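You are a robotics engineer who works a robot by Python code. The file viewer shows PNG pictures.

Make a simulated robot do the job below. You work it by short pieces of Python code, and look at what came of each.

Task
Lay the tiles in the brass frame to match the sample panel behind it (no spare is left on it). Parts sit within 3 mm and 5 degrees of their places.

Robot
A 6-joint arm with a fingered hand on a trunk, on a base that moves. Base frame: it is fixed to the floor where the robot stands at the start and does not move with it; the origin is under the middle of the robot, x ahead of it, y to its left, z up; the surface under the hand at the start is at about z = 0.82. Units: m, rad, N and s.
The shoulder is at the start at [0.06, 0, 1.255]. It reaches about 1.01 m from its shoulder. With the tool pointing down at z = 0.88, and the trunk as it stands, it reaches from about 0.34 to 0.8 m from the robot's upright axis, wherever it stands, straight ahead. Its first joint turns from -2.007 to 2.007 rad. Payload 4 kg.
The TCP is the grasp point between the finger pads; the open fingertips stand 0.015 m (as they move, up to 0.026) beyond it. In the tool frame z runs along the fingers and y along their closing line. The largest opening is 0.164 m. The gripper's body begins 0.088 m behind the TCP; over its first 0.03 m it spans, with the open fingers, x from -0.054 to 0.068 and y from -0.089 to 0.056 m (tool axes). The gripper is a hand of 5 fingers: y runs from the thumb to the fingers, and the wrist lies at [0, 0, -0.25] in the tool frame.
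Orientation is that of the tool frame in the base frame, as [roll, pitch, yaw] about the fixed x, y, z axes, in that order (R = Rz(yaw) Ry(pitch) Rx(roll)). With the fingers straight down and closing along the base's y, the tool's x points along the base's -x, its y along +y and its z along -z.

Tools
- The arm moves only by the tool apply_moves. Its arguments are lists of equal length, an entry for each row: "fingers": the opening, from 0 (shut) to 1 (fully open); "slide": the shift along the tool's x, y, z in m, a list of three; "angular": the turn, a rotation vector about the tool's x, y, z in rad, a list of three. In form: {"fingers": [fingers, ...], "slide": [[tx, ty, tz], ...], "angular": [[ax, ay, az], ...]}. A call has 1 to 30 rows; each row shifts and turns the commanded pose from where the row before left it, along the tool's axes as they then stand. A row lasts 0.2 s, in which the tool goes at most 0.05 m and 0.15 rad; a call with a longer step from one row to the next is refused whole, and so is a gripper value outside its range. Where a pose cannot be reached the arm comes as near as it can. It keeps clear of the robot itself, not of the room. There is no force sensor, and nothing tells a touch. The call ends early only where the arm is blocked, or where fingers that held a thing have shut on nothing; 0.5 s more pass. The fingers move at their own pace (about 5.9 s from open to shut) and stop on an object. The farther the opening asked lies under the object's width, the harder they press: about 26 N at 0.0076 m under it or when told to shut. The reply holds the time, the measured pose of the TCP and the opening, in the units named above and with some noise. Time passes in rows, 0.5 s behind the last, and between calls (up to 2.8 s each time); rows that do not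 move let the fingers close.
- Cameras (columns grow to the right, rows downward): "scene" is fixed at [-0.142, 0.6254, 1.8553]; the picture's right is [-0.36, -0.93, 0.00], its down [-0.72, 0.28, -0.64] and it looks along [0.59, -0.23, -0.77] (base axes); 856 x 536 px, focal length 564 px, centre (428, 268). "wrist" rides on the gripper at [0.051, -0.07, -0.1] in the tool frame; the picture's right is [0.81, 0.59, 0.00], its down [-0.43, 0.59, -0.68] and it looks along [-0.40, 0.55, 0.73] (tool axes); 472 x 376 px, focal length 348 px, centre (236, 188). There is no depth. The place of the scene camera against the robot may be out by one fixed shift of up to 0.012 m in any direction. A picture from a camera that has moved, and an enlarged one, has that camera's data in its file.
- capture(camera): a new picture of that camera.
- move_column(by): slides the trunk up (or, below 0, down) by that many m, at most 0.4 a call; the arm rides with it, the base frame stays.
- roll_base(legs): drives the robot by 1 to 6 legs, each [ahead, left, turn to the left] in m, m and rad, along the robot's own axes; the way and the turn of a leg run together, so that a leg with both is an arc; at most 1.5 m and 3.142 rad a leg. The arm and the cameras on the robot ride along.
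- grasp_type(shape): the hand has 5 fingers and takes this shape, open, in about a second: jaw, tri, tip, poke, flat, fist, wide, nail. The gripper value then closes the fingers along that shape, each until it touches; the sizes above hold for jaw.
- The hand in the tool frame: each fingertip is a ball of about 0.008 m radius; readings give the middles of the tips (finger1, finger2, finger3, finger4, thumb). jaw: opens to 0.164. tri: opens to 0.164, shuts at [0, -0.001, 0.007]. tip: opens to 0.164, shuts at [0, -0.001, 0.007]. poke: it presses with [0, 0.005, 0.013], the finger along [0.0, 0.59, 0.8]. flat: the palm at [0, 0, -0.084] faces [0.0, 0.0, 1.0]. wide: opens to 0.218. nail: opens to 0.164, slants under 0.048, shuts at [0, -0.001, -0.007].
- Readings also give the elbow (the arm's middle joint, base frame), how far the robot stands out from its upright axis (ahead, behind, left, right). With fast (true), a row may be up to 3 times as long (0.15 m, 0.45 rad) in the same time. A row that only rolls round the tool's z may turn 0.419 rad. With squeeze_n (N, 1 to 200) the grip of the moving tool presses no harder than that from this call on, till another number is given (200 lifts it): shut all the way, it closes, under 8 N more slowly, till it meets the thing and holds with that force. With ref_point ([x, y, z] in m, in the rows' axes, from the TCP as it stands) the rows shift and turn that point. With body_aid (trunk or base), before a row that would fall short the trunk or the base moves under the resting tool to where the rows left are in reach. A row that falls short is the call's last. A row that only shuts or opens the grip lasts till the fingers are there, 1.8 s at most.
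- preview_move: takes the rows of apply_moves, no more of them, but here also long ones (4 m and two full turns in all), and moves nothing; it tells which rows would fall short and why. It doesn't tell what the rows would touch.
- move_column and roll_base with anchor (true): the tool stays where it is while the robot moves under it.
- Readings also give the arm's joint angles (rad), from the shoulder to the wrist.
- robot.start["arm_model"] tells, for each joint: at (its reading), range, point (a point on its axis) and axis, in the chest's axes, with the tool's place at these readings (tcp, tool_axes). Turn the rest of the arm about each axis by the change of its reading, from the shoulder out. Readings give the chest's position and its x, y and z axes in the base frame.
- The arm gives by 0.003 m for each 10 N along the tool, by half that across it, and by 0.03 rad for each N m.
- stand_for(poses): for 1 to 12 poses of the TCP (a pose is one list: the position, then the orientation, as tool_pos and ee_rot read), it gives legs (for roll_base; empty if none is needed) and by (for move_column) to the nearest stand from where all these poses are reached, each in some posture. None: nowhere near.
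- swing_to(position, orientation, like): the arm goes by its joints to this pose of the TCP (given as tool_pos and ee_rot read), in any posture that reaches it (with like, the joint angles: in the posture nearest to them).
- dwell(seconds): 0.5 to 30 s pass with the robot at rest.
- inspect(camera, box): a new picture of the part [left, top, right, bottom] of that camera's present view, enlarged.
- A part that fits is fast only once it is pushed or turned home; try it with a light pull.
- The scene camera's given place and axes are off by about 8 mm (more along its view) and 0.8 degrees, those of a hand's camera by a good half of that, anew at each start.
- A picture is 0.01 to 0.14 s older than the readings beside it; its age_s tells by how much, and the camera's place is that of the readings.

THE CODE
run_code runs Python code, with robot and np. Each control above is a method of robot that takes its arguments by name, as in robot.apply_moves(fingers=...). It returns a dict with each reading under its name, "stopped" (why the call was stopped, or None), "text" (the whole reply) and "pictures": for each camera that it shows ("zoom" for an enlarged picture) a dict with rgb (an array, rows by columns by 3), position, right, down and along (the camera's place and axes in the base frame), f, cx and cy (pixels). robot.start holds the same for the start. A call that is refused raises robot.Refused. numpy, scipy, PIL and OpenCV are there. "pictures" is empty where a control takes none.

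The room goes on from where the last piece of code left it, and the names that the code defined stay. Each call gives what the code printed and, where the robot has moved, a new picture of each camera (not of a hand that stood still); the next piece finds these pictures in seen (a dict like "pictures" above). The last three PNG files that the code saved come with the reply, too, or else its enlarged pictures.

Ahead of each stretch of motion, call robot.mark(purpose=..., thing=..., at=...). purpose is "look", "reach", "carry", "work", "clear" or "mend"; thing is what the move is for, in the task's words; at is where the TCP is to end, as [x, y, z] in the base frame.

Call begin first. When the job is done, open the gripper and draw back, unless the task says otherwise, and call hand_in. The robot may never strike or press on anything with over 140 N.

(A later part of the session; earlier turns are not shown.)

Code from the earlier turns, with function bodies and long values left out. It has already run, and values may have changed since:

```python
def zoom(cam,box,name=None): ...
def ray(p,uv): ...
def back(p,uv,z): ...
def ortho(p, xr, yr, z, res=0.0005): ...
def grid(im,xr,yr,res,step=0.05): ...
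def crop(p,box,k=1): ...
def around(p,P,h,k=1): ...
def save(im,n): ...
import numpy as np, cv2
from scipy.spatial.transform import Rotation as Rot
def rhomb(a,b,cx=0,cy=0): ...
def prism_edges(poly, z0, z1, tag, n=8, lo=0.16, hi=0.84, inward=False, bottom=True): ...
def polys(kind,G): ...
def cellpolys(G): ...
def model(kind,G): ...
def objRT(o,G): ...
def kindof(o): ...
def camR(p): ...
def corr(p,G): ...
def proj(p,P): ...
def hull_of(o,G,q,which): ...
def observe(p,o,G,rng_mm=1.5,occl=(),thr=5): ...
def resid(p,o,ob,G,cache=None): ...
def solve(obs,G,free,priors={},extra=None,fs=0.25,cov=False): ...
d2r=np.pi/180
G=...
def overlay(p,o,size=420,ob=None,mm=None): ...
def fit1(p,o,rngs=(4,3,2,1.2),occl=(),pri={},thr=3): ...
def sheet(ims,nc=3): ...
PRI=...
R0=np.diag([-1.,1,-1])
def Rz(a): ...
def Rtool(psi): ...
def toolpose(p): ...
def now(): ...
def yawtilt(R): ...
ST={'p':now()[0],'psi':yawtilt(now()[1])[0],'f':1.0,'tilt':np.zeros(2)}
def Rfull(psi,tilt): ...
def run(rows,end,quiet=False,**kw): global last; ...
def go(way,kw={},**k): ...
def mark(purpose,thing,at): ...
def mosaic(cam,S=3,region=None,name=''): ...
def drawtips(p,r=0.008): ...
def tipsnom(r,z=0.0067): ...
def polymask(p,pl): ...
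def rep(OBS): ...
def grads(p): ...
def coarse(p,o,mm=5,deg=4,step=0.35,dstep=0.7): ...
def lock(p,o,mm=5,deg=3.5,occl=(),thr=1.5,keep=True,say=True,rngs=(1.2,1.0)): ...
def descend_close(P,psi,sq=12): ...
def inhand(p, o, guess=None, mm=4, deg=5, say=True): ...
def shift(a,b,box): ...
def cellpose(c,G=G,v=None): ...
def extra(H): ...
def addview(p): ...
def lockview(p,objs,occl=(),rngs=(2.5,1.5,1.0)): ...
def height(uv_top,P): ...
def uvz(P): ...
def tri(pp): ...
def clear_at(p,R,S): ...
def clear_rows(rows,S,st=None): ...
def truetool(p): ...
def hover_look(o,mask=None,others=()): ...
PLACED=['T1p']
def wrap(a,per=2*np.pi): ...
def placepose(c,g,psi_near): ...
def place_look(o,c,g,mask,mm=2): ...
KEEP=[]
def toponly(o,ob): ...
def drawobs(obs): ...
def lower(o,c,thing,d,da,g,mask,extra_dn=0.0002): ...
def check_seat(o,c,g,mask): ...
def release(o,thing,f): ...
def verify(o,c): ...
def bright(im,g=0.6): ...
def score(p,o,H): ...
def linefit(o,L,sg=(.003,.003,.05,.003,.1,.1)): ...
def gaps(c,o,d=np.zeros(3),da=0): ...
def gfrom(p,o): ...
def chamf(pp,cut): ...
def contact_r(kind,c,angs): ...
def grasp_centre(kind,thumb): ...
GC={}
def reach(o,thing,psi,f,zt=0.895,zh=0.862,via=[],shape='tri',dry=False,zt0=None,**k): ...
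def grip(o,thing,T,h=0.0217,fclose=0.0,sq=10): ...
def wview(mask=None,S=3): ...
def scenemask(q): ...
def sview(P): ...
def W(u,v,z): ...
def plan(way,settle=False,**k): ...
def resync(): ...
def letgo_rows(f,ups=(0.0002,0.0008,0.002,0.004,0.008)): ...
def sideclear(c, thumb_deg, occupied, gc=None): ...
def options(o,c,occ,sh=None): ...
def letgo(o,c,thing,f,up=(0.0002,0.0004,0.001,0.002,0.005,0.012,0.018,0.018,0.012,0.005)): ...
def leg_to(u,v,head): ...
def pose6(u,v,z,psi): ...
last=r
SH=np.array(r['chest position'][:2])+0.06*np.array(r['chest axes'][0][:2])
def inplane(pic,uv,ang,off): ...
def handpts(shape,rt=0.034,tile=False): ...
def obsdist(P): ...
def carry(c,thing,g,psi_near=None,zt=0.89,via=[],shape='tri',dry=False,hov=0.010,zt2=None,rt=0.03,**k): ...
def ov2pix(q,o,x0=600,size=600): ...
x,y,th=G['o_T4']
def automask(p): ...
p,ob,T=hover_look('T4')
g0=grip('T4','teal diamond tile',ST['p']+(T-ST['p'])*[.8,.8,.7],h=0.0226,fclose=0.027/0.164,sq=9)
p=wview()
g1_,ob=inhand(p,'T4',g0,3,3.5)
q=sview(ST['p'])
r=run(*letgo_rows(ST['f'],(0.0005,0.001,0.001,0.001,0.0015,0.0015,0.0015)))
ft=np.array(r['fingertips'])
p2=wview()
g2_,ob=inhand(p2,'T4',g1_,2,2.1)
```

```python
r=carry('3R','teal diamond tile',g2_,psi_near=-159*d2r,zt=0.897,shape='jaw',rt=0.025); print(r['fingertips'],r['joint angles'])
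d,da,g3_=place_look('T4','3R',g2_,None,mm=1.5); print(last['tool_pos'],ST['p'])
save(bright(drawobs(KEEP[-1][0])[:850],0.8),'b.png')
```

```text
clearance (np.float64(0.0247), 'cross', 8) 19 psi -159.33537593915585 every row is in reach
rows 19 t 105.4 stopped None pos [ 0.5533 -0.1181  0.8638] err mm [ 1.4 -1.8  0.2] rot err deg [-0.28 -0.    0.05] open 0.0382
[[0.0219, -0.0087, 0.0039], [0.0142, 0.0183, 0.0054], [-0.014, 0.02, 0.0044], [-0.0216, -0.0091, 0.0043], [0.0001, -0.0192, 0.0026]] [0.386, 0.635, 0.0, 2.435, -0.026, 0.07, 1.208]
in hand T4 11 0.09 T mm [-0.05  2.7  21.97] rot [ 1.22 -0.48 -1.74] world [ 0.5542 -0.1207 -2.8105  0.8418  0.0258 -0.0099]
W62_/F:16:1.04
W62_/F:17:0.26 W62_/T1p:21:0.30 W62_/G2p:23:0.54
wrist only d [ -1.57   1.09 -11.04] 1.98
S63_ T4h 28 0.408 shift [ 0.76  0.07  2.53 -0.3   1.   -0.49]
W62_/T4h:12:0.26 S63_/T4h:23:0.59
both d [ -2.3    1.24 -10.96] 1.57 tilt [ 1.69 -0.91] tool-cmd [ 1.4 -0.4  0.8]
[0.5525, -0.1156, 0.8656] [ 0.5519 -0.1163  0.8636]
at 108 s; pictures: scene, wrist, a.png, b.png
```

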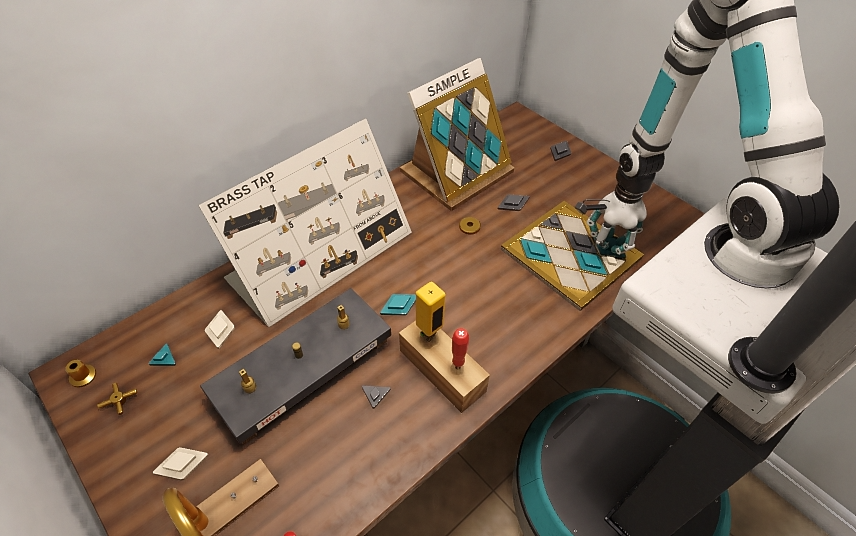

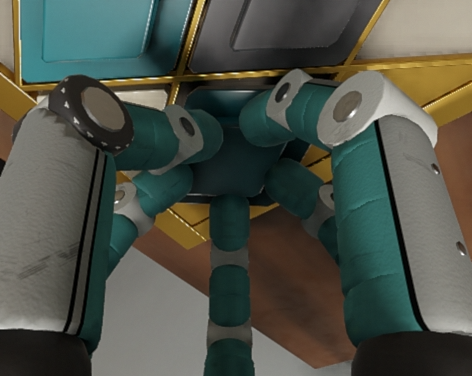

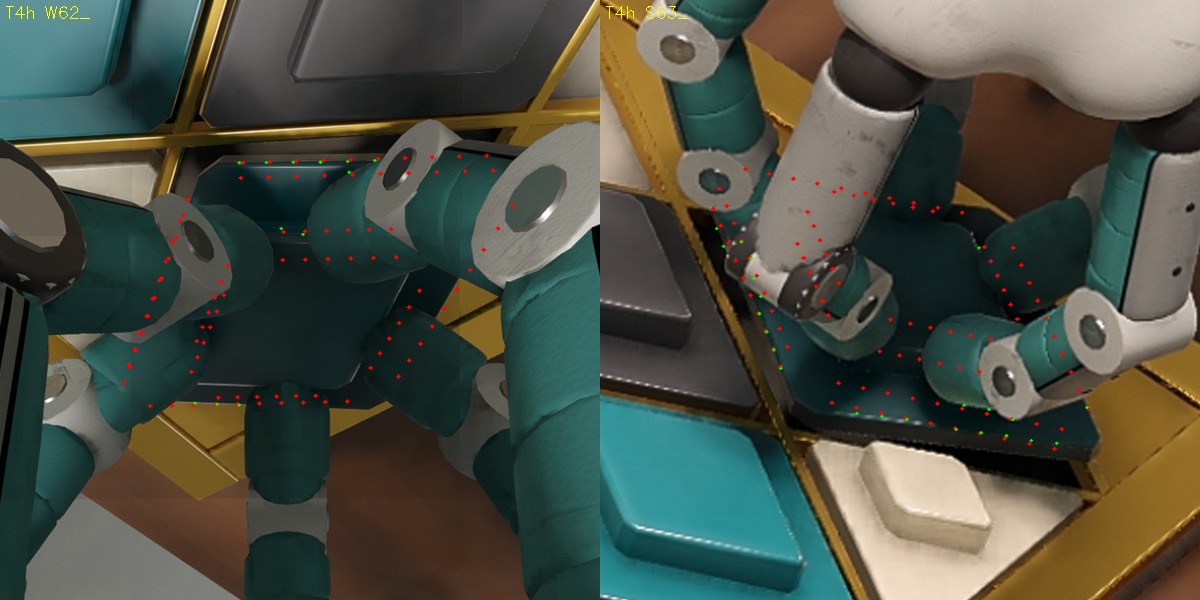

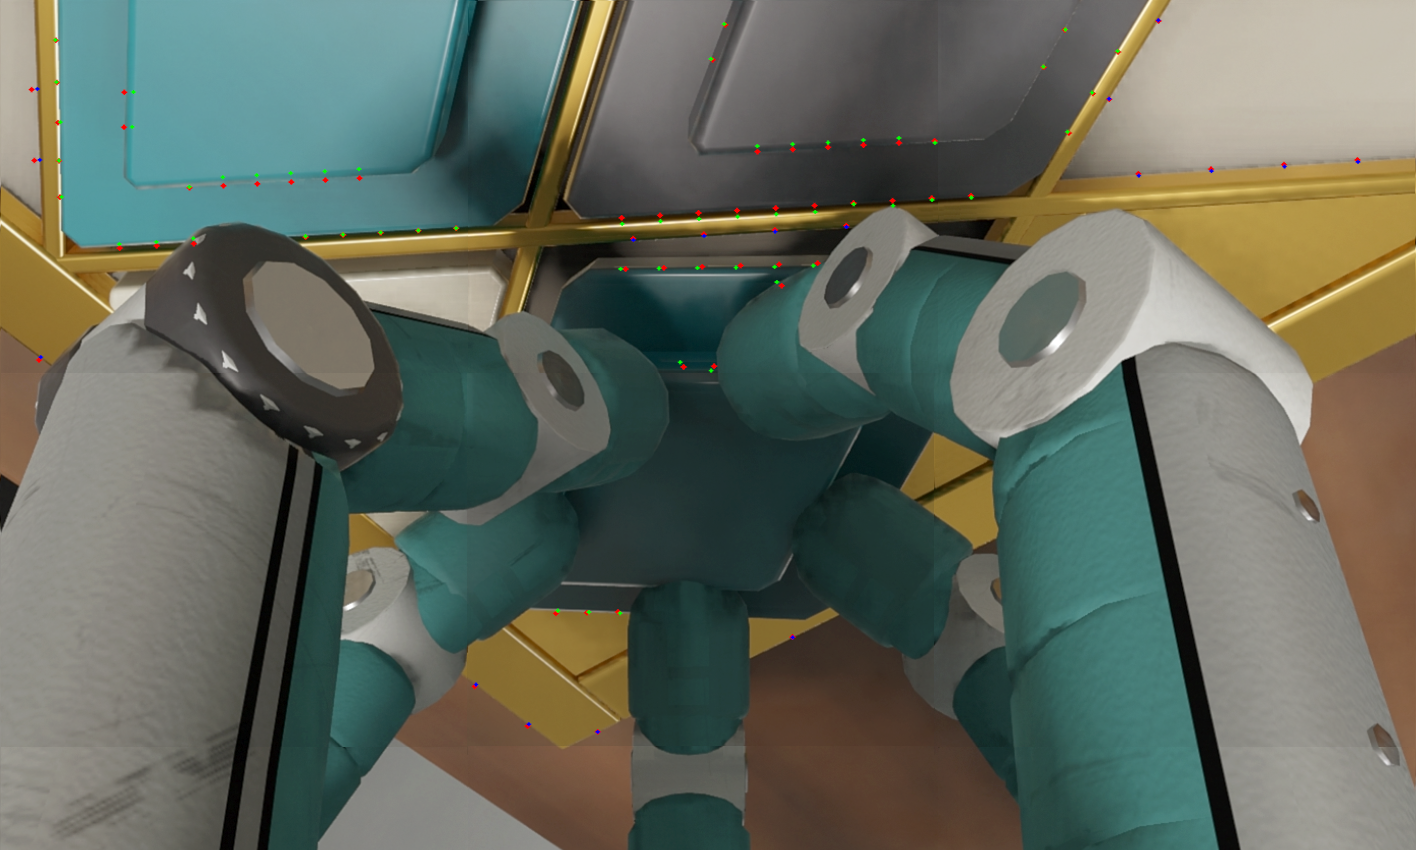

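```python
ob_,keys_=KEEP.pop(); pold=ob_[-2][0]
p=wview(); q=sview(ST['p']-[0,0,0.015]); print(p['position'],pold['position'])
lock(q,'F',1.0,0.01,occl=PLACED+['T4h'])
print(shift(pold['rgb'],p['rgb'],(560,240,800,300)),shift(pold['rgb'],p['rgb'],(400,100,800,230)))
cw=crop(p,[480,220,1020,660],2.4); qq=corr(q,G); cs=around(qq,objRT('T4h',G)[1],125,4); cs={**q,'rgb':cs['rgb'],'f':cs['f'],'cx':cs['cx'],'cy':cs['cy']}
save(bright(cw['rgb'],0.6),'a.png'); save(bright(cs['rgb'],0.6),'b.png')
```

```text
[ 0.5759 -0.0339  0.9638] [ 0.5761 -0.034   0.9637]
S65_ F 109 0.036 shift [-0.01 -0.06 -0.  ]
(array([ 0.0341, -0.0216], dtype=float32), 0.9981870010987874) (array([ 0.3652, -0.092 ], dtype=float32), 0.9960582284527488)
at 112 s; pictures: a.png, b.png
```

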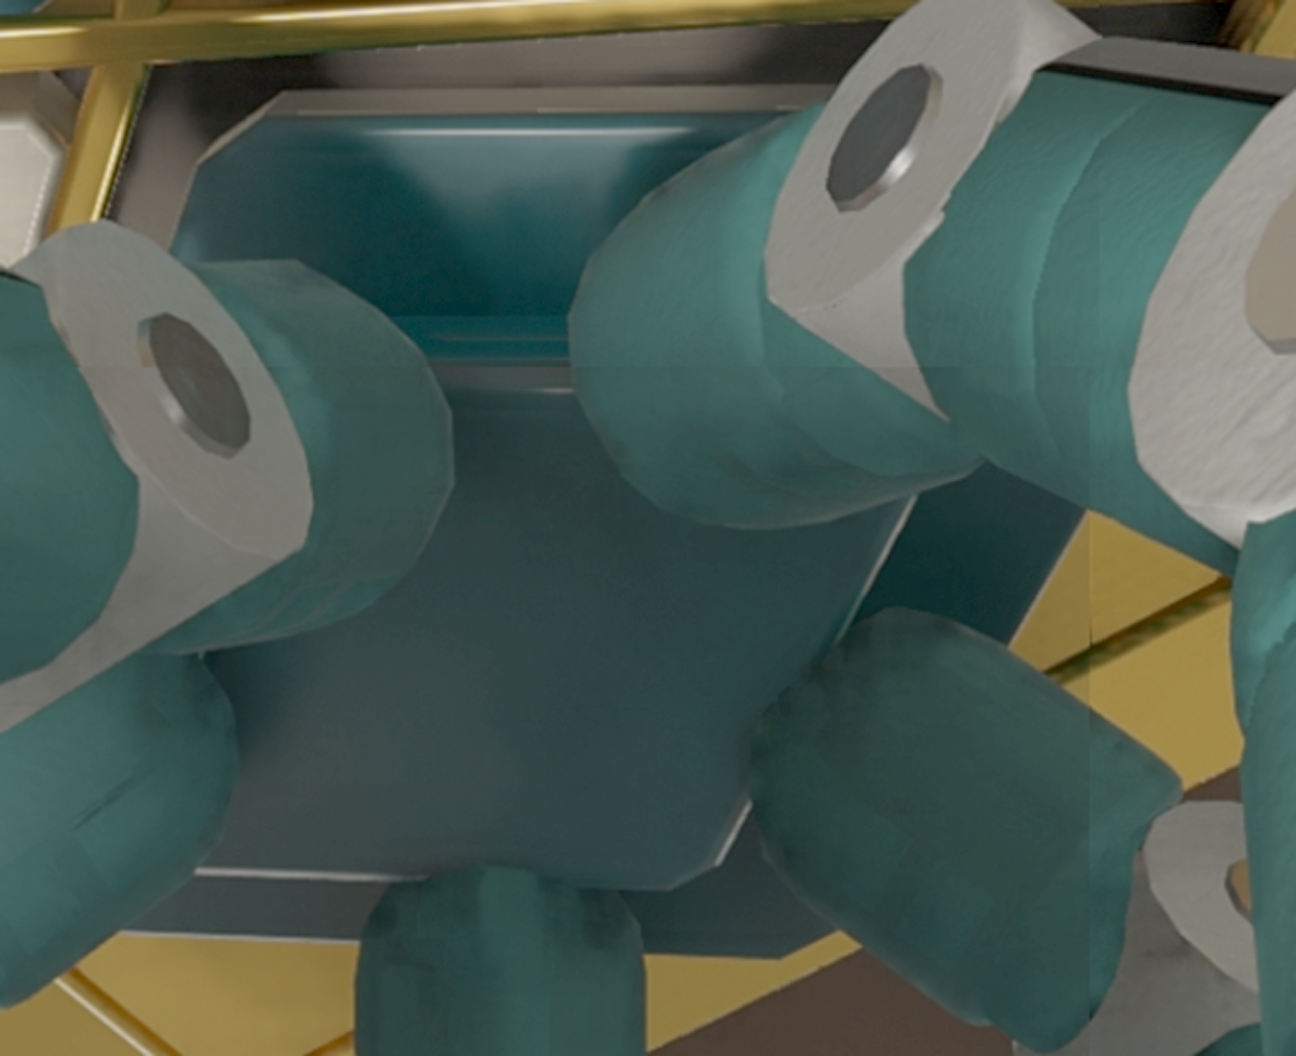

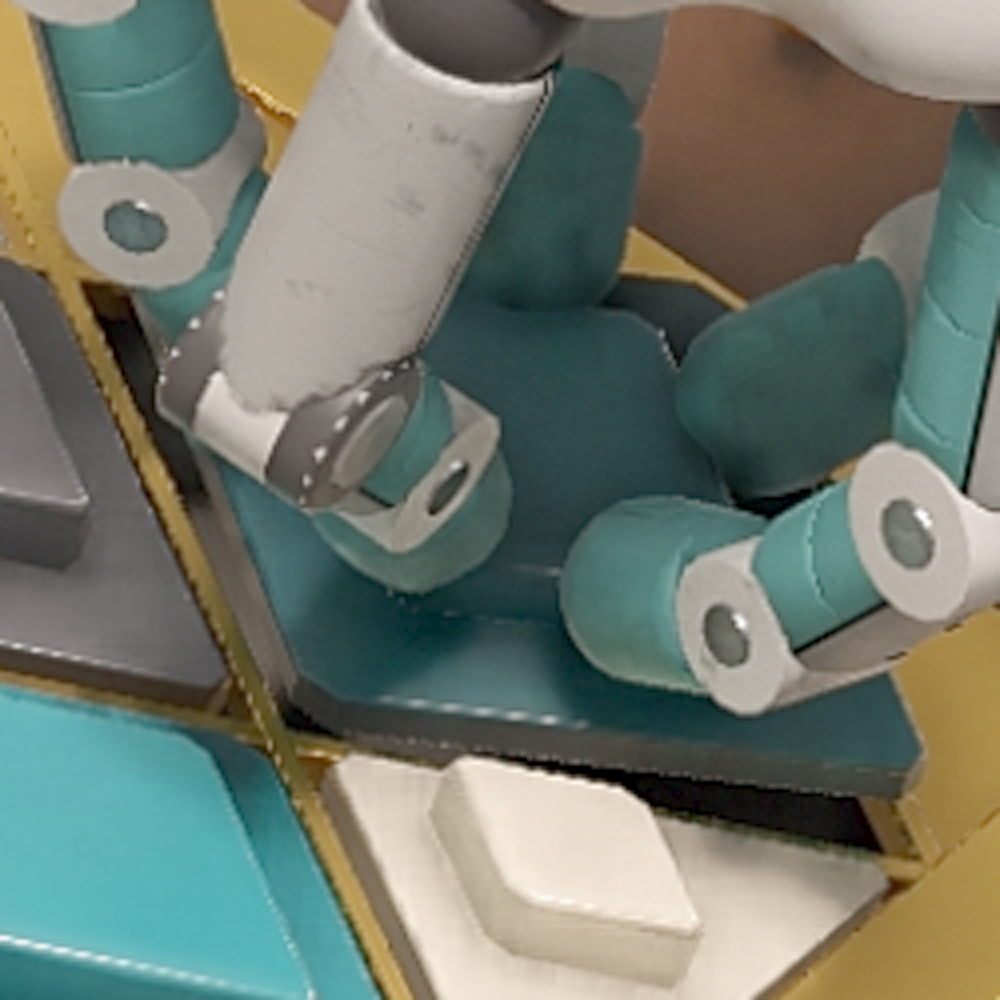

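```python
def framept(i,j,dz=0):
    A,B,w,zf,zr=G['gF'][:5]; R,T=objRT('F',G); return T+R@[i*A,j*B,zr+dz]
def lockF(p,h,pts=(),rngs=(3,2,1.2,1.0),tiles=()):
    def ex(H):
        qq=corr(p,H); return np.concatenate([(proj(qq,framept(*ij))-uv)/2.5 for ij,uv in pts]+[np.zeros(0)])
    if pts: solve([],G,['v_'+p['name']],PRI,ex)
    for r_ in rngs:
        ob=[(p,'F',observe(p,'F',G,r_,[h]+PLACED,thr=1.5))]+[(p,x,toponly(x,observe(p,x,G,min(r_,1.5),[h]+PLACED,thr=2))) for x in tiles]; solve(ob,G,['v_'+p['name']],PRI,ex,fs=max(.25,r_/3))
    rep(ob); print((ex(G)*2.5).round(1),(G['v_'+p['name']]*1e3).round(1)); return ob
ob=lockF(p,'T4h',[((-1,-1),(535,231)),((0,-2),(1034,203))])
L=[(cw,0,2,0,[(290,90),(560,88),(830,86)]),(cw,0,3,1,[(196,165),(172,250)]),(cw,0,0,1,[(125,933),(355,942),(650,954),(778,958)]),(cw,0,1,1,[(1086,515),(1012,642)]),(cw,1,2,0,[(400,317),(565,317)]),
   (cw,1,0,1,[(198,874),(410,881),(600,888),(668,890)]),(cw,1,1,1,[(914,498),(722,863)]),
   (cs,0,3,0,[(340,730),(600,762),(895,797)]),(cs,0,2,1,[(205,470),(297,675)]),(cs,0,0,1,[(890,678),(922,745)]),(cs,0,1,1,[(622,275),(695,283)]),(cs,1,3,0,[(470,618),(560,627)]),(cs,1,1,1,[(540,306),(625,310)])]
linefit('T4h',L,(.01,.01,.2,.01,.5,.5)); P,th=cellpose('3R'); v=G['o_T4h']; d=P-v[[0,1,3]]; da=wrap(th-v[2],np.pi); print(d*1e3,da/d2r,v[4:]/d2r); g3_=gfrom(p,'T4h'); print(g3_[1]*1e3)
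R,T=objRT('T4h',G); print('corner heights over floor',((np.c_[polys('D',G)[0]*0.95,np.zeros(4)]@R.T+T)[:,2]-P[2])*1e3)
save(bright(np.hstack([overlay(a,'T4h',600) for a in (p,q)]),0.7),'a.png'); save(drawobs(ob)[:800],'b.png')
```

```text
W64_/F:18:0.37
[-1.2  2.3  1.  -0.9] [-0.4 -0.3 -1.2  0.6 -0.5 -1.2]
res mm [-0.17 -0.24 -0.31 -0.03 -0.31 -0.21 -0.11  0.04  0.03 -0.12 -0.13 -0.62 -0.58 -0.04 -0.03  0.02  0.01 -0.29 -0.14 -0.01 -0.   -0.12  1.2   0.22 -0.36 -0.04
 -0.01  0.01 -0.2  -0.35 -0.41  0.13] sd [0.1181 0.1535 6.5365 0.1771 6.1761 8.307 ]
[-2.0556  3.3503 -7.4863] 0.4464901592092408 [13.9974 -1.0684]
[ 0.0508  5.0502 25.5501]
corner heights over floor [ 8.3807 14.9148  6.5919  0.0578]
at 112 s; pictures: a.png, b.png
```

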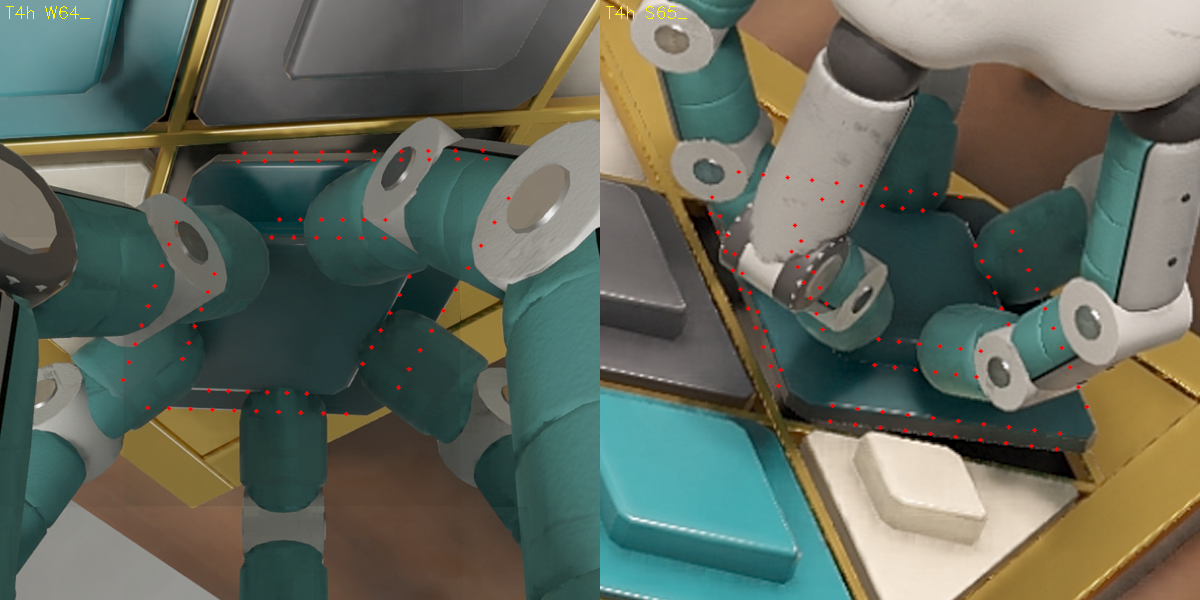

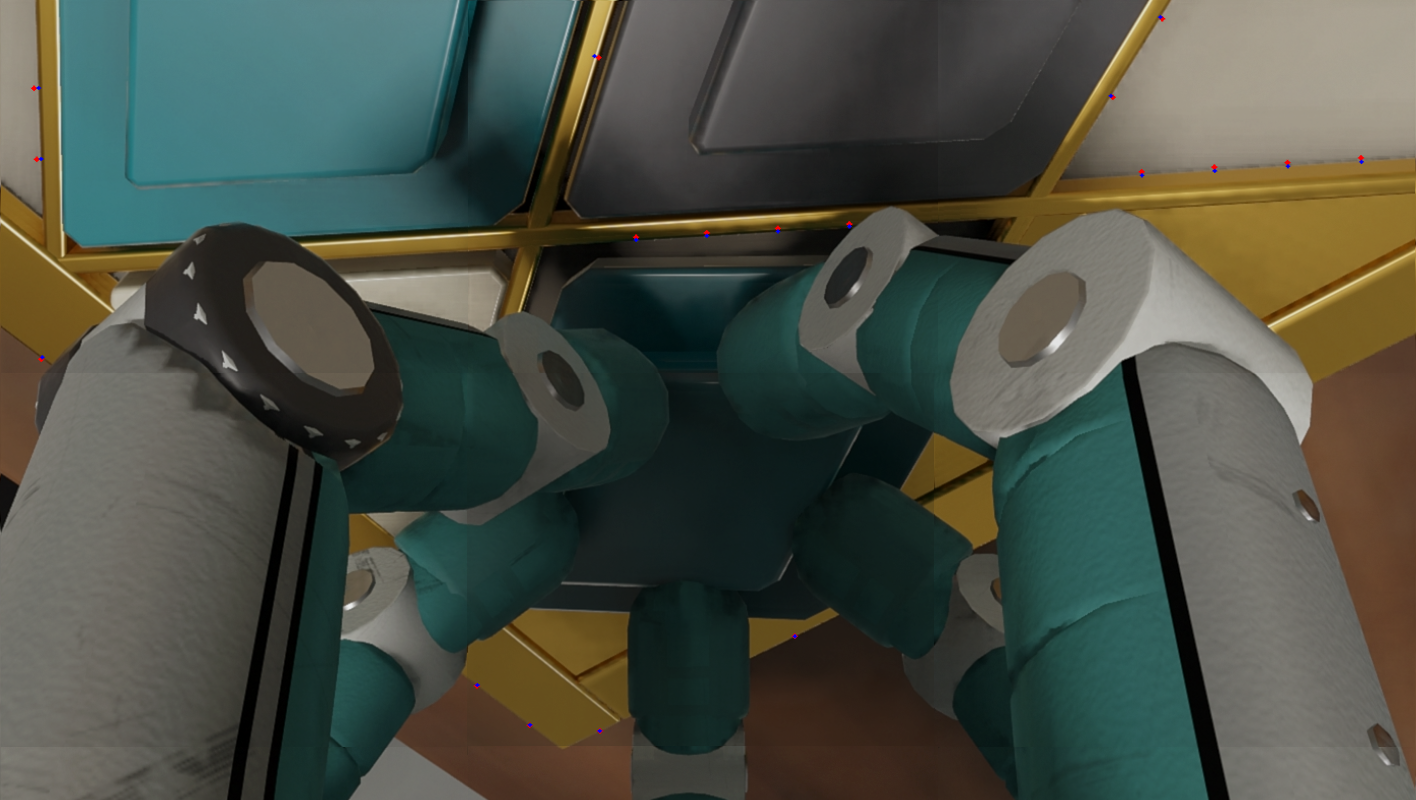

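```python
def rows_from(poses,f):
    p0=ST['p']; Rc=Rfull(ST['psi'],ST['tilt']); rows=dict(fingers=[],slide=[],angular=[])
    for p1,R1 in poses:
        rows['fingers'].append(f); rows['slide'].append((Rc.T@(p1-p0)).tolist()); rows['angular'].append(Rot.from_matrix(Rc.T@R1).as_rotvec().tolist()); p0,Rc=p1,R1
    ax=np.cross([0,0,-1],Rc[:,2]); n=np.linalg.norm(ax); tv=ax/(n+1e-12)*np.arcsin(n)
    M=Rot.from_rotvec(-tv).as_matrix()@Rc@R0.T
    return rows,dict(p=p0,psi=ST['psi']+wrap(np.arctan2(M[1,0],M[0,0])-ST['psi']),tilt=tv[:2],f=f)
Rt,Tt=objRT('T4h',G); c3=np.array([0,-0.0305,0]); Cn=Tt+Rt@c3; Rg=Rz(v[2]+da); Cg=P+Rg@c3
Rc=Rfull(ST['psi'],ST['tilt']); Ttrue,Rtrue=truetool(p); poses=[]
rv=Rot.from_matrix(Rz(da)@Rt@Rg.T).as_rotvec()
for frac,lat,dz in ((1,0.6,0.0013),(0.85,1,0.0015),(0.62,1,0.0015),(0.38,1,0.0015),(0.17,1,0.0015),(0.04,1,0.0012),(0,1,0.0004)):
    R1=Rot.from_rotvec(rv*frac).as_matrix()@Rg; C=Cn+(Cg-Cn)*lat+[0,0,dz]; D=R1@Rt.T
    poses.append((ST['p']-Ttrue+C+D@(Ttrue-Cn),D@Rc))
rows,end=rows_from(poses,ST['f']); print(end,robot.preview_move(**rows)['text'])
mark('carry','teal diamond tile',end['p'])
r=run(rows,end); print(r['fingertips'])
e=check_seat('T4','3R',g3_,None)
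```

```text
{'p': array([ 0.5517, -0.119 ,  0.857 ]), 'psi': np.float64(-2.7754234666296878), 'tilt': array([0.2348, 0.0701]), 'f': 0.1646341463414634} every row is in reach
fingertips at the last pose, as now bent (base frame): [[0.57, -0.103, 0.855], [0.572, -0.13, 0.849], [0.546, -0.14, 0.847], [0.529, -0.118, 0.855], [0.546, -0.102, 0.858]]
rows 7 t 116.0 stopped None pos [ 0.5503 -0.1209  0.8593] err mm [-1.4 -1.9  2.3] rot err deg [-0.02 -0.2   0.2 ] open 0.0381
[[0.022, -0.0098, 0.0039], [0.0142, 0.0175, 0.0041], [-0.0136, 0.0179, 0.0042], [-0.0208, -0.0106, 0.0038], [0.0001, -0.0192, 0.0026]]
W66_/F:18:0.27 W66_/T1p:26:0.29 W66_/G2p:19:0.25
by hand pose: tile - cell [-0.21 -0.58  0.97] 0.08
seen: tile - cell [-0.18 -0.2   0.66] 0.46 tilt [0.95 0.48]
at 119 s; pictures: scene, wrist, a.png
```

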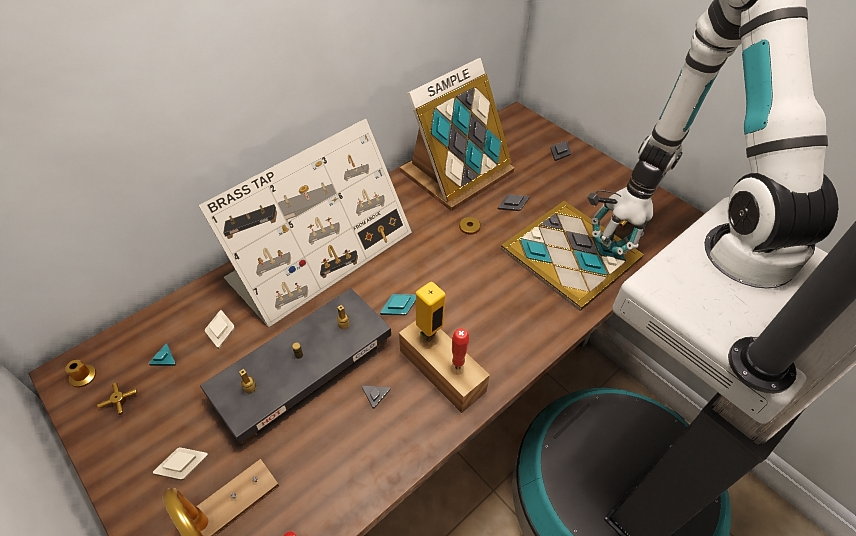

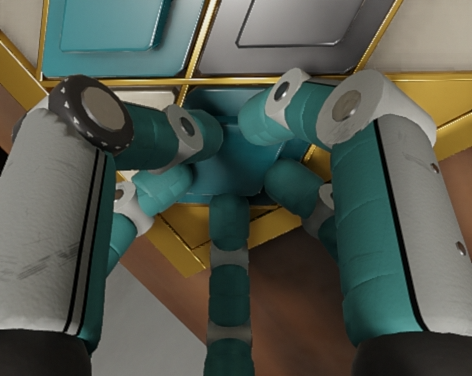

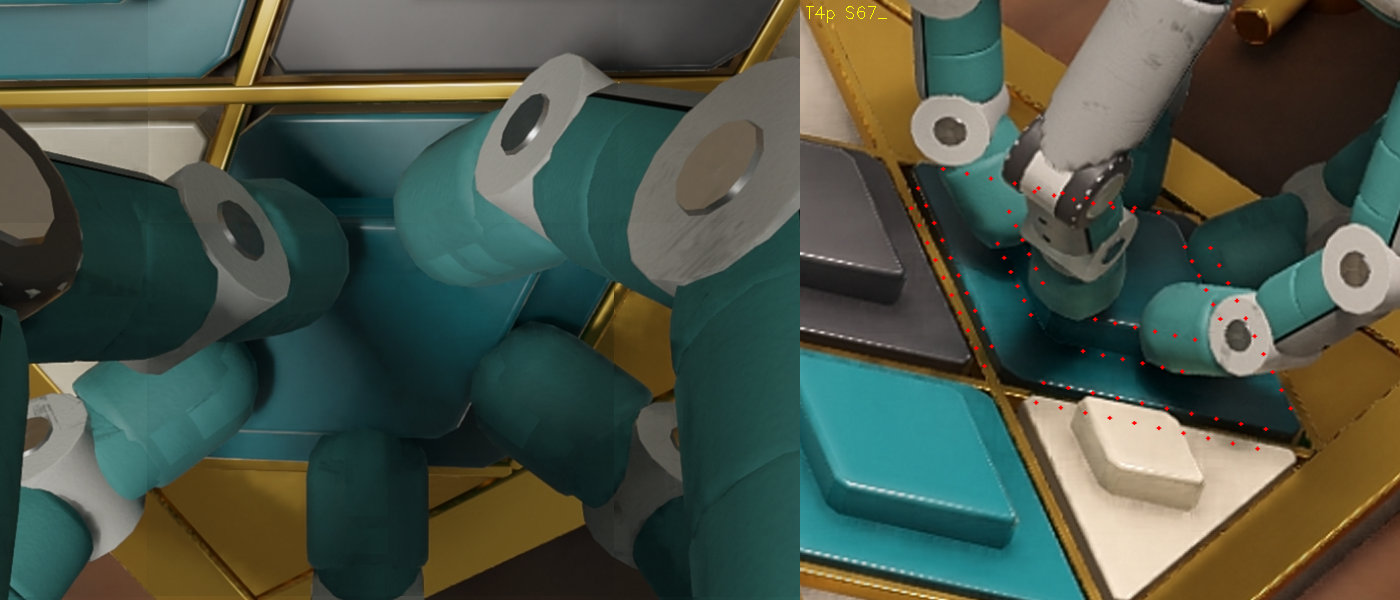

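```python
r=letgo('T4','3R','teal diamond tile',0.043/0.164,(0,0.002,0.007,0.012,0.010)); resync()
x,y,th=G['o_G1']; GC['G1']=np.array([0,-0.003])
r=reach('G1','grey diamond tile',th,0.043/0.164,shape='jaw',zt=0.90,zt0=0.88,zh=0.864,settle=True,fat=0,turn=(0,0.9),tilt=(0,0)); print(r['fingertips'])
p,ob,T=hover_look('G1'); KEEP.append((ob,['v_'+p['name']]))
save(np.hstack([bright(overlay(p,'G1',600,ob[0][2]),.7),verify('T4','3R')]),'a.png')
```

```text
rows 5 t 120.8 stopped None pos [ 0.5514 -0.1209  0.8887] err mm [-0.3 -1.9  0.6] rot err deg [-0.25 -0.21  0.08] open 0.0433
clearance (np.float64(0.0435), 'cross', 1) 17 at grasp (np.float64(0.0357), 'sbase') every row is in reach
rows 17 t 125.0 stopped None pos [0.7849 0.0215 0.8628] err mm [ 1.   1.5 -1.2] rot err deg [-0.27  0.14  0.03] open 0.0433
[[0.028, -0.009, 0.0068], [0.0177, 0.0236, 0.0077], [-0.0169, 0.0241, 0.007], [-0.0279, -0.0089, 0.0064], [0.0004, -0.0289, 0.0065]]
W68_ G1 44 0.176 shift [ 0.25 -0.27  0.1 ]
W68_/G1:44:0.22
true tool [0.7844 0.0219 0.8632] minus cmd mm [ 0.5  1.9 -0.8] read-cmd [0.8 1.7 0.1]
laid T4 3R [-0.04 -0.56] -0.13 0.1
at 125 s; pictures: scene, wrist, a.png
```

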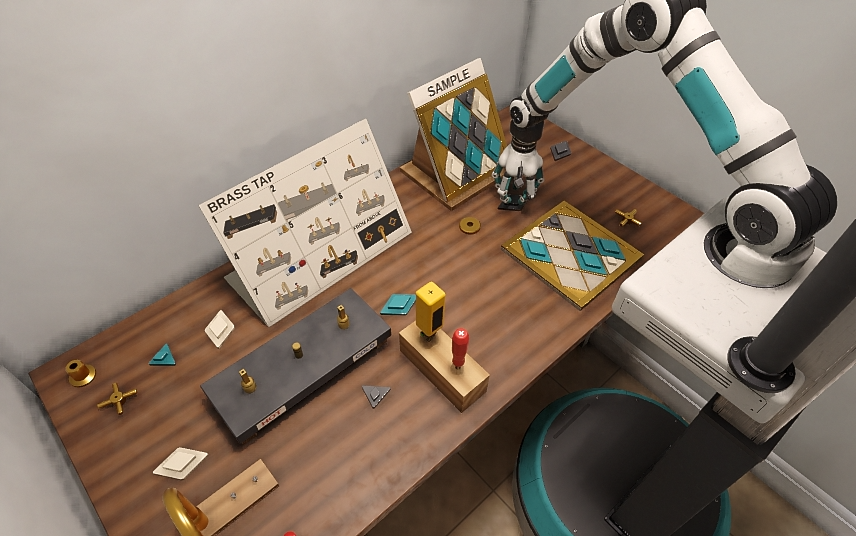

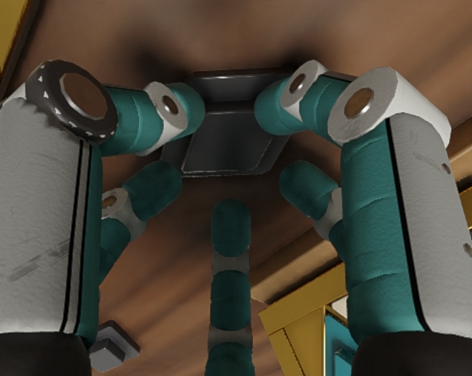

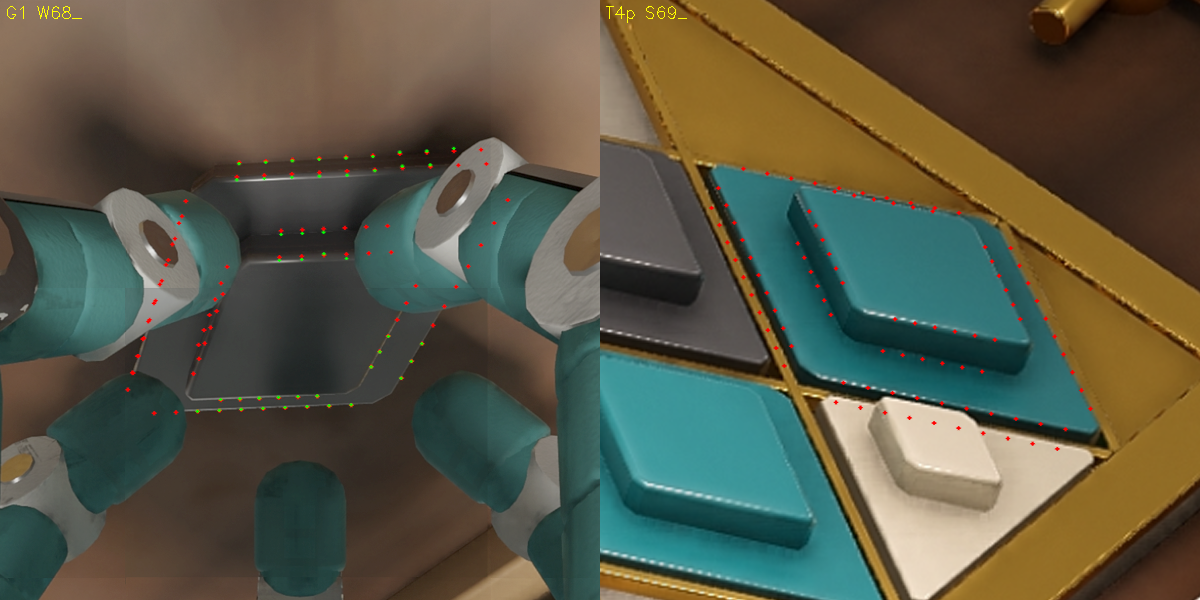

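```python
GC['G1']=np.array([0,-0.0033])
g0=grip('G1','grey diamond tile',ST['p']+(T-ST['p'])*[.7,.7,.5],h=0.0215,fclose=0.032/0.164,sq=8)
def grip_look(o,g0):
    p=wview(); g,ob=inhand(p,o,g0,3,3.5); q=sview(ST['p'])
    print(np.array([(g[0].T@(np.array(t)-g[1])*1e3).round(1) for t in last['fingertips']]).tolist())
    save(bright(np.hstack([overlay(p,o+'h',600,ob),overlay(q,o+'h',600)]),0.7),'a.png'); return p,g
pg,g1_=grip_look('G1',g0)
```

```text
rows 5 t 127.1 stopped None pos [0.7834 0.0196 0.8421] err mm [-0.2 -0.4  0.1] rot err deg [-0.2   0.19 -0.01] open 0.0395
tips r [24.9 24.2 25.  25.  22.2] z [5.7 6.1 4.5 4.7 3.8] [0.7847, 0.0203, 0.842]
in hand G1 22 0.132 T mm [-1.04  2.42 21.3 ] rot [-0.37  0.11 -0.14] world [ 0.7859  0.0188 -1.4731  0.8208 -0.0101 -0.0012]
[[-24.5, -10.7, 15.5], [-14.5, 17.5, 15.3], [13.7, 17.6, 16.9], [22.4, -11.3, 16.6], [-1.3, -24.7, 17.3]]
at 127 s; pictures: scene, wrist, a.png
```

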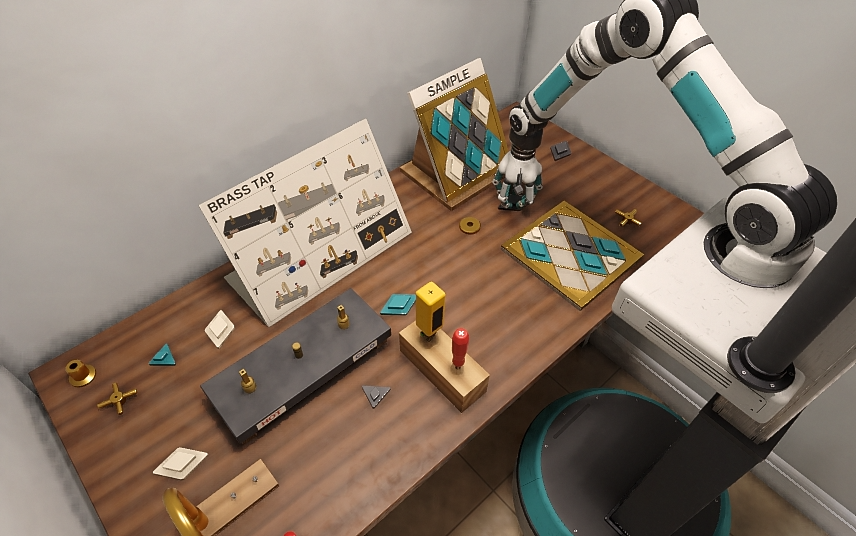

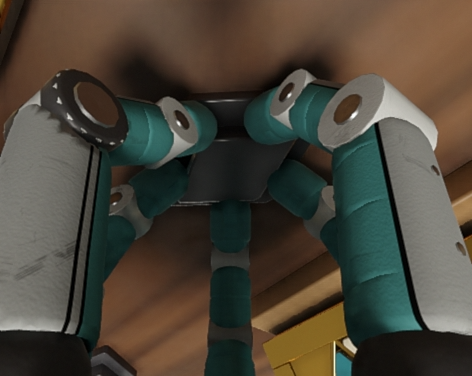

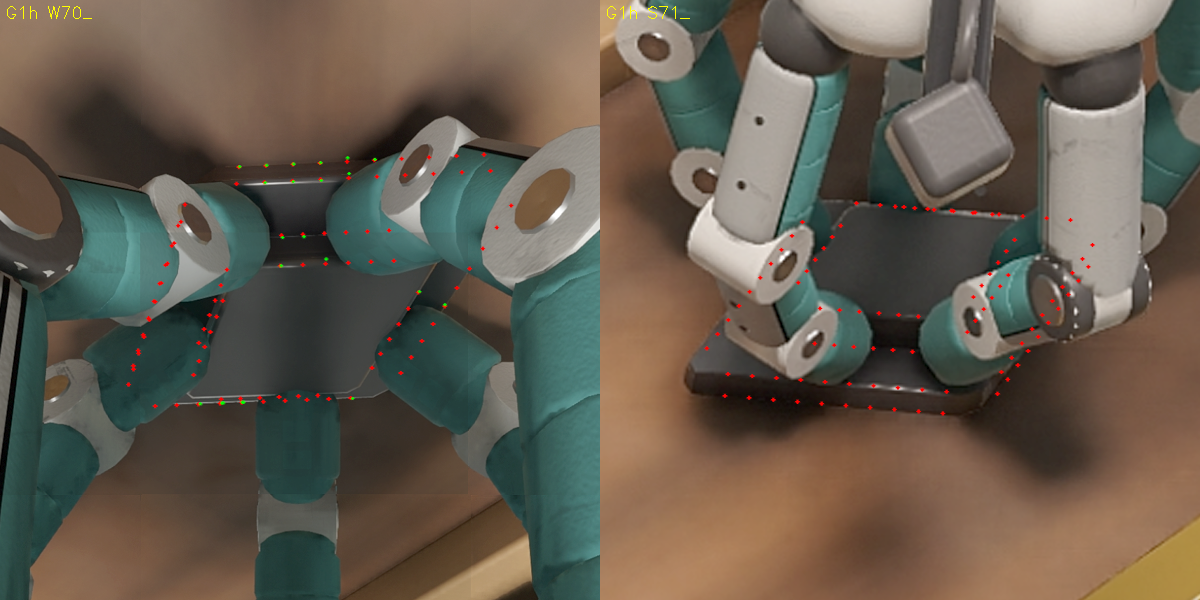

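```python
run0=run; SQ=[None]
def run(rows,end,**kw):
    if SQ[0] and 'squeeze_n' not in kw: kw['squeeze_n']=SQ[0]; SQ[0]=None
    return run0(rows,end,**kw)
def tips(): ft=np.array(last['fingertips']); print('tips r',(np.hypot(ft[:,0],ft[:,1])*1e3).round(1),'z',ft[:,2]*1e3)
SQ[0]=4.5
r=carry('2L','grey diamond tile',g1_,psi_near=21*d2r,zt=0.89,shape='jaw',rt=0.025,hov=0.011,wmax=0.147,turn=(0.04,0.96)); tips()
d,da,g2_=place_look('G1','2L',g1_,None,mm=1.5); print(last['tool_pos'],ST['p'])
save(bright(drawobs(KEEP[-1][0])[:850],0.7),'b.png')
```

```text
clearance (np.float64(0.0395), 'sbase', 0) 20 psi 21.169392617522657 every row is in reach
rows 20 t 131.6 stopped None pos [ 0.5671 -0.0043  0.8651] err mm [ 0.8 -0.9  1.4] rot err deg [-0.3  -0.12 -0.16] open 0.0381
tips r [23.9 25.2 26.5 25.9 22.7] z [6.2 5.7 6.1 6.1 4.8]
in hand G1 23 0.127 T mm [-0.9   2.29 22.01] rot [-0.39  0.07 -0.84] world [ 0.5672 -0.002   0.352   0.8431 -0.0124  0.001 ]
W72_/F:25:0.09
W72_/F:25:0.10 W72_/T1p:20:0.16 W72_/T2p:16:0.43 W72_/G2p:16:0.07
wrist only d [ -0.29   1.45 -10.9 ] 0.84
S73_ G1h 31 0.228 shift [ 0.09  1.45  0.48 -0.01  0.7   0.93]
W72_/G1h:23:0.17 S73_/G1h:29:0.17
both d [ -0.43   0.92 -10.31] 0.2 tilt [0.06 0.61] tool-cmd [ 0.3 -1.2  0.6]
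[0.5688, -0.0037, 0.8655] [ 0.5662 -0.0034  0.8638]
at 132 s; pictures: scene, wrist, a.png, b.png
```

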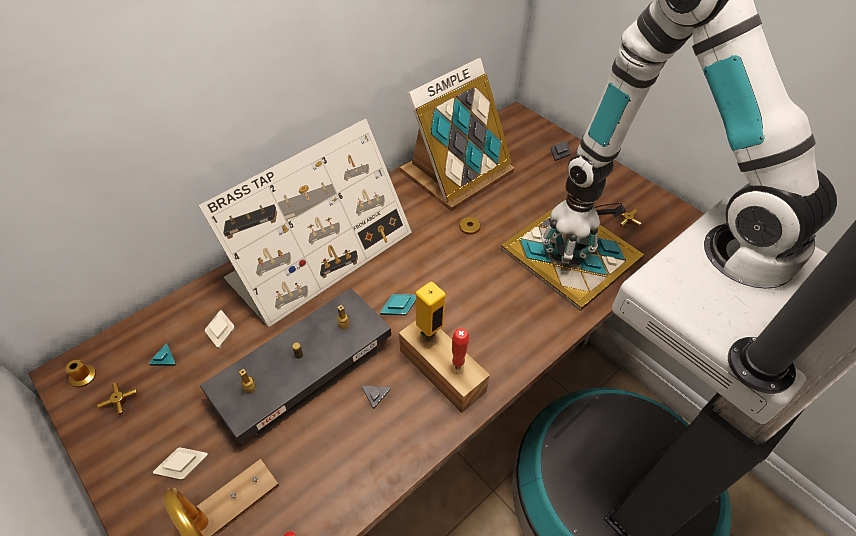

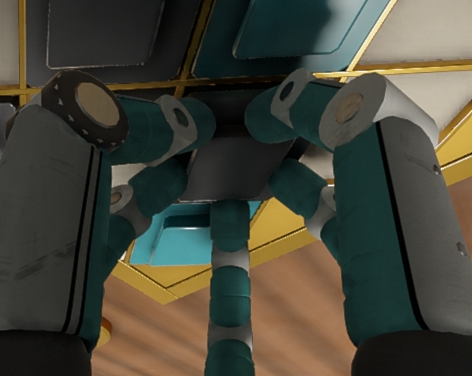

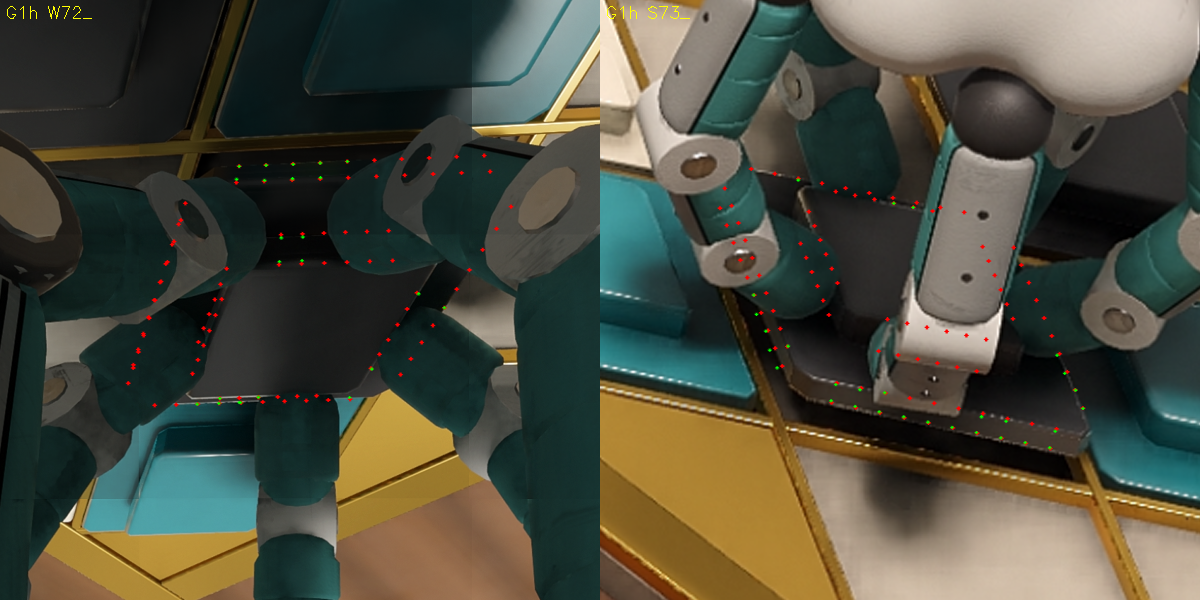

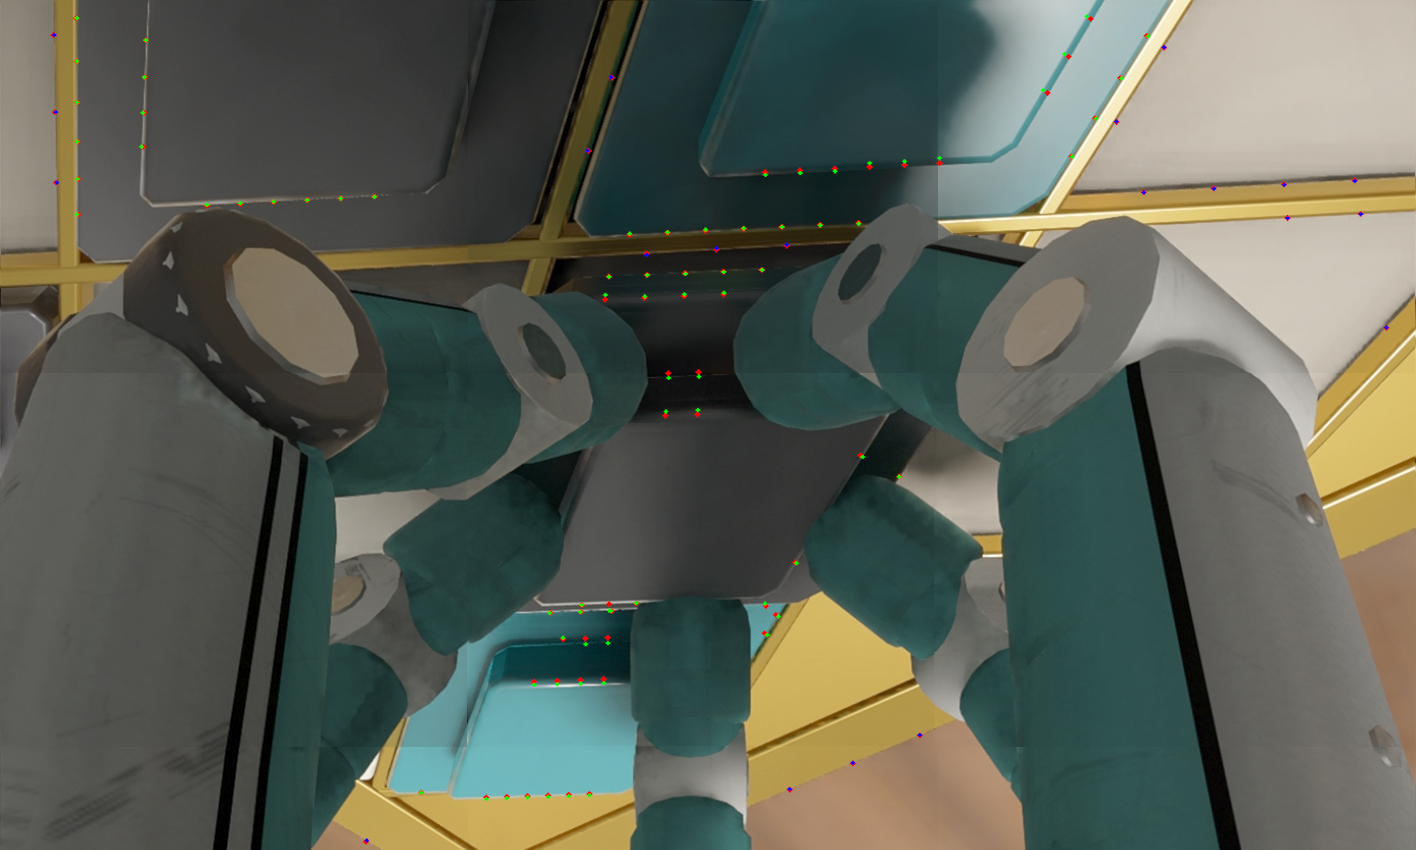

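```python
e=lower('G1','2L','grey diamond tile',np.array([-0.0004,0.0009,-0.0103]),0.4*d2r,g2_,None,extra_dn=0.0); tips()
x,y,th=G['o_T3']; print(uvz([x,y,0]),th/d2r,np.arctan2(*(np.array([x,y])-SH)[::-1])/d2r)
for k in range(-60,25,8):
    print(k,min(clear_at(np.array([x,y,z])+Rz(th)@[0,-0.003,0],Rtool(th+k*d2r),handpts('jaw',0.0295)) for z in (.842,.87,.9)))
```

```text
rows 3 t 132.6 stopped None pos [ 0.5674 -0.0043  0.8551] err mm [ 1.6 -1.8  1.6] rot err deg [-0.34 -0.12 -0.05] open 0.0379
[0.5666, -0.003, 0.8544]
W74_/F:18:0.12 W74_/T1p:17:0.10 W74_/T2p:21:0.39 W74_/G2p:13:0.08
by hand pose: tile - cell [ 0.42 -0.56  0.93] -0.38
seen: tile - cell [-0.06 -0.56 -0.08] -0.24 tilt [0.01 0.64]
tips r [25.6 24.4 25.  25.9 22.7] z [5.6 5.4 5.3 6.1 4.8]
[0.685  0.1783 0.    ] 100.39906217370095 57.46154276310979
-60 (np.float64(0.0062), 'slab')
-52 (np.float64(0.0045), 'slab')
-44 (np.float64(0.0038), 'slab')
-36 (np.float64(0.0043), 'slab')
-28 (np.float64(0.006), 'slab')
-20 (np.float64(0.0087), 'slab')
-12 (np.float64(0.0125), 'slab')
-4 (np.float64(0.013), 'slab')
4 (np.float64(0.0091), 'slab')
12 (np.float64(0.0062), 'slab')
20 (np.float64(0.0045), 'slab')
at 133 s; pictures: scene, wrist, a.png
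```

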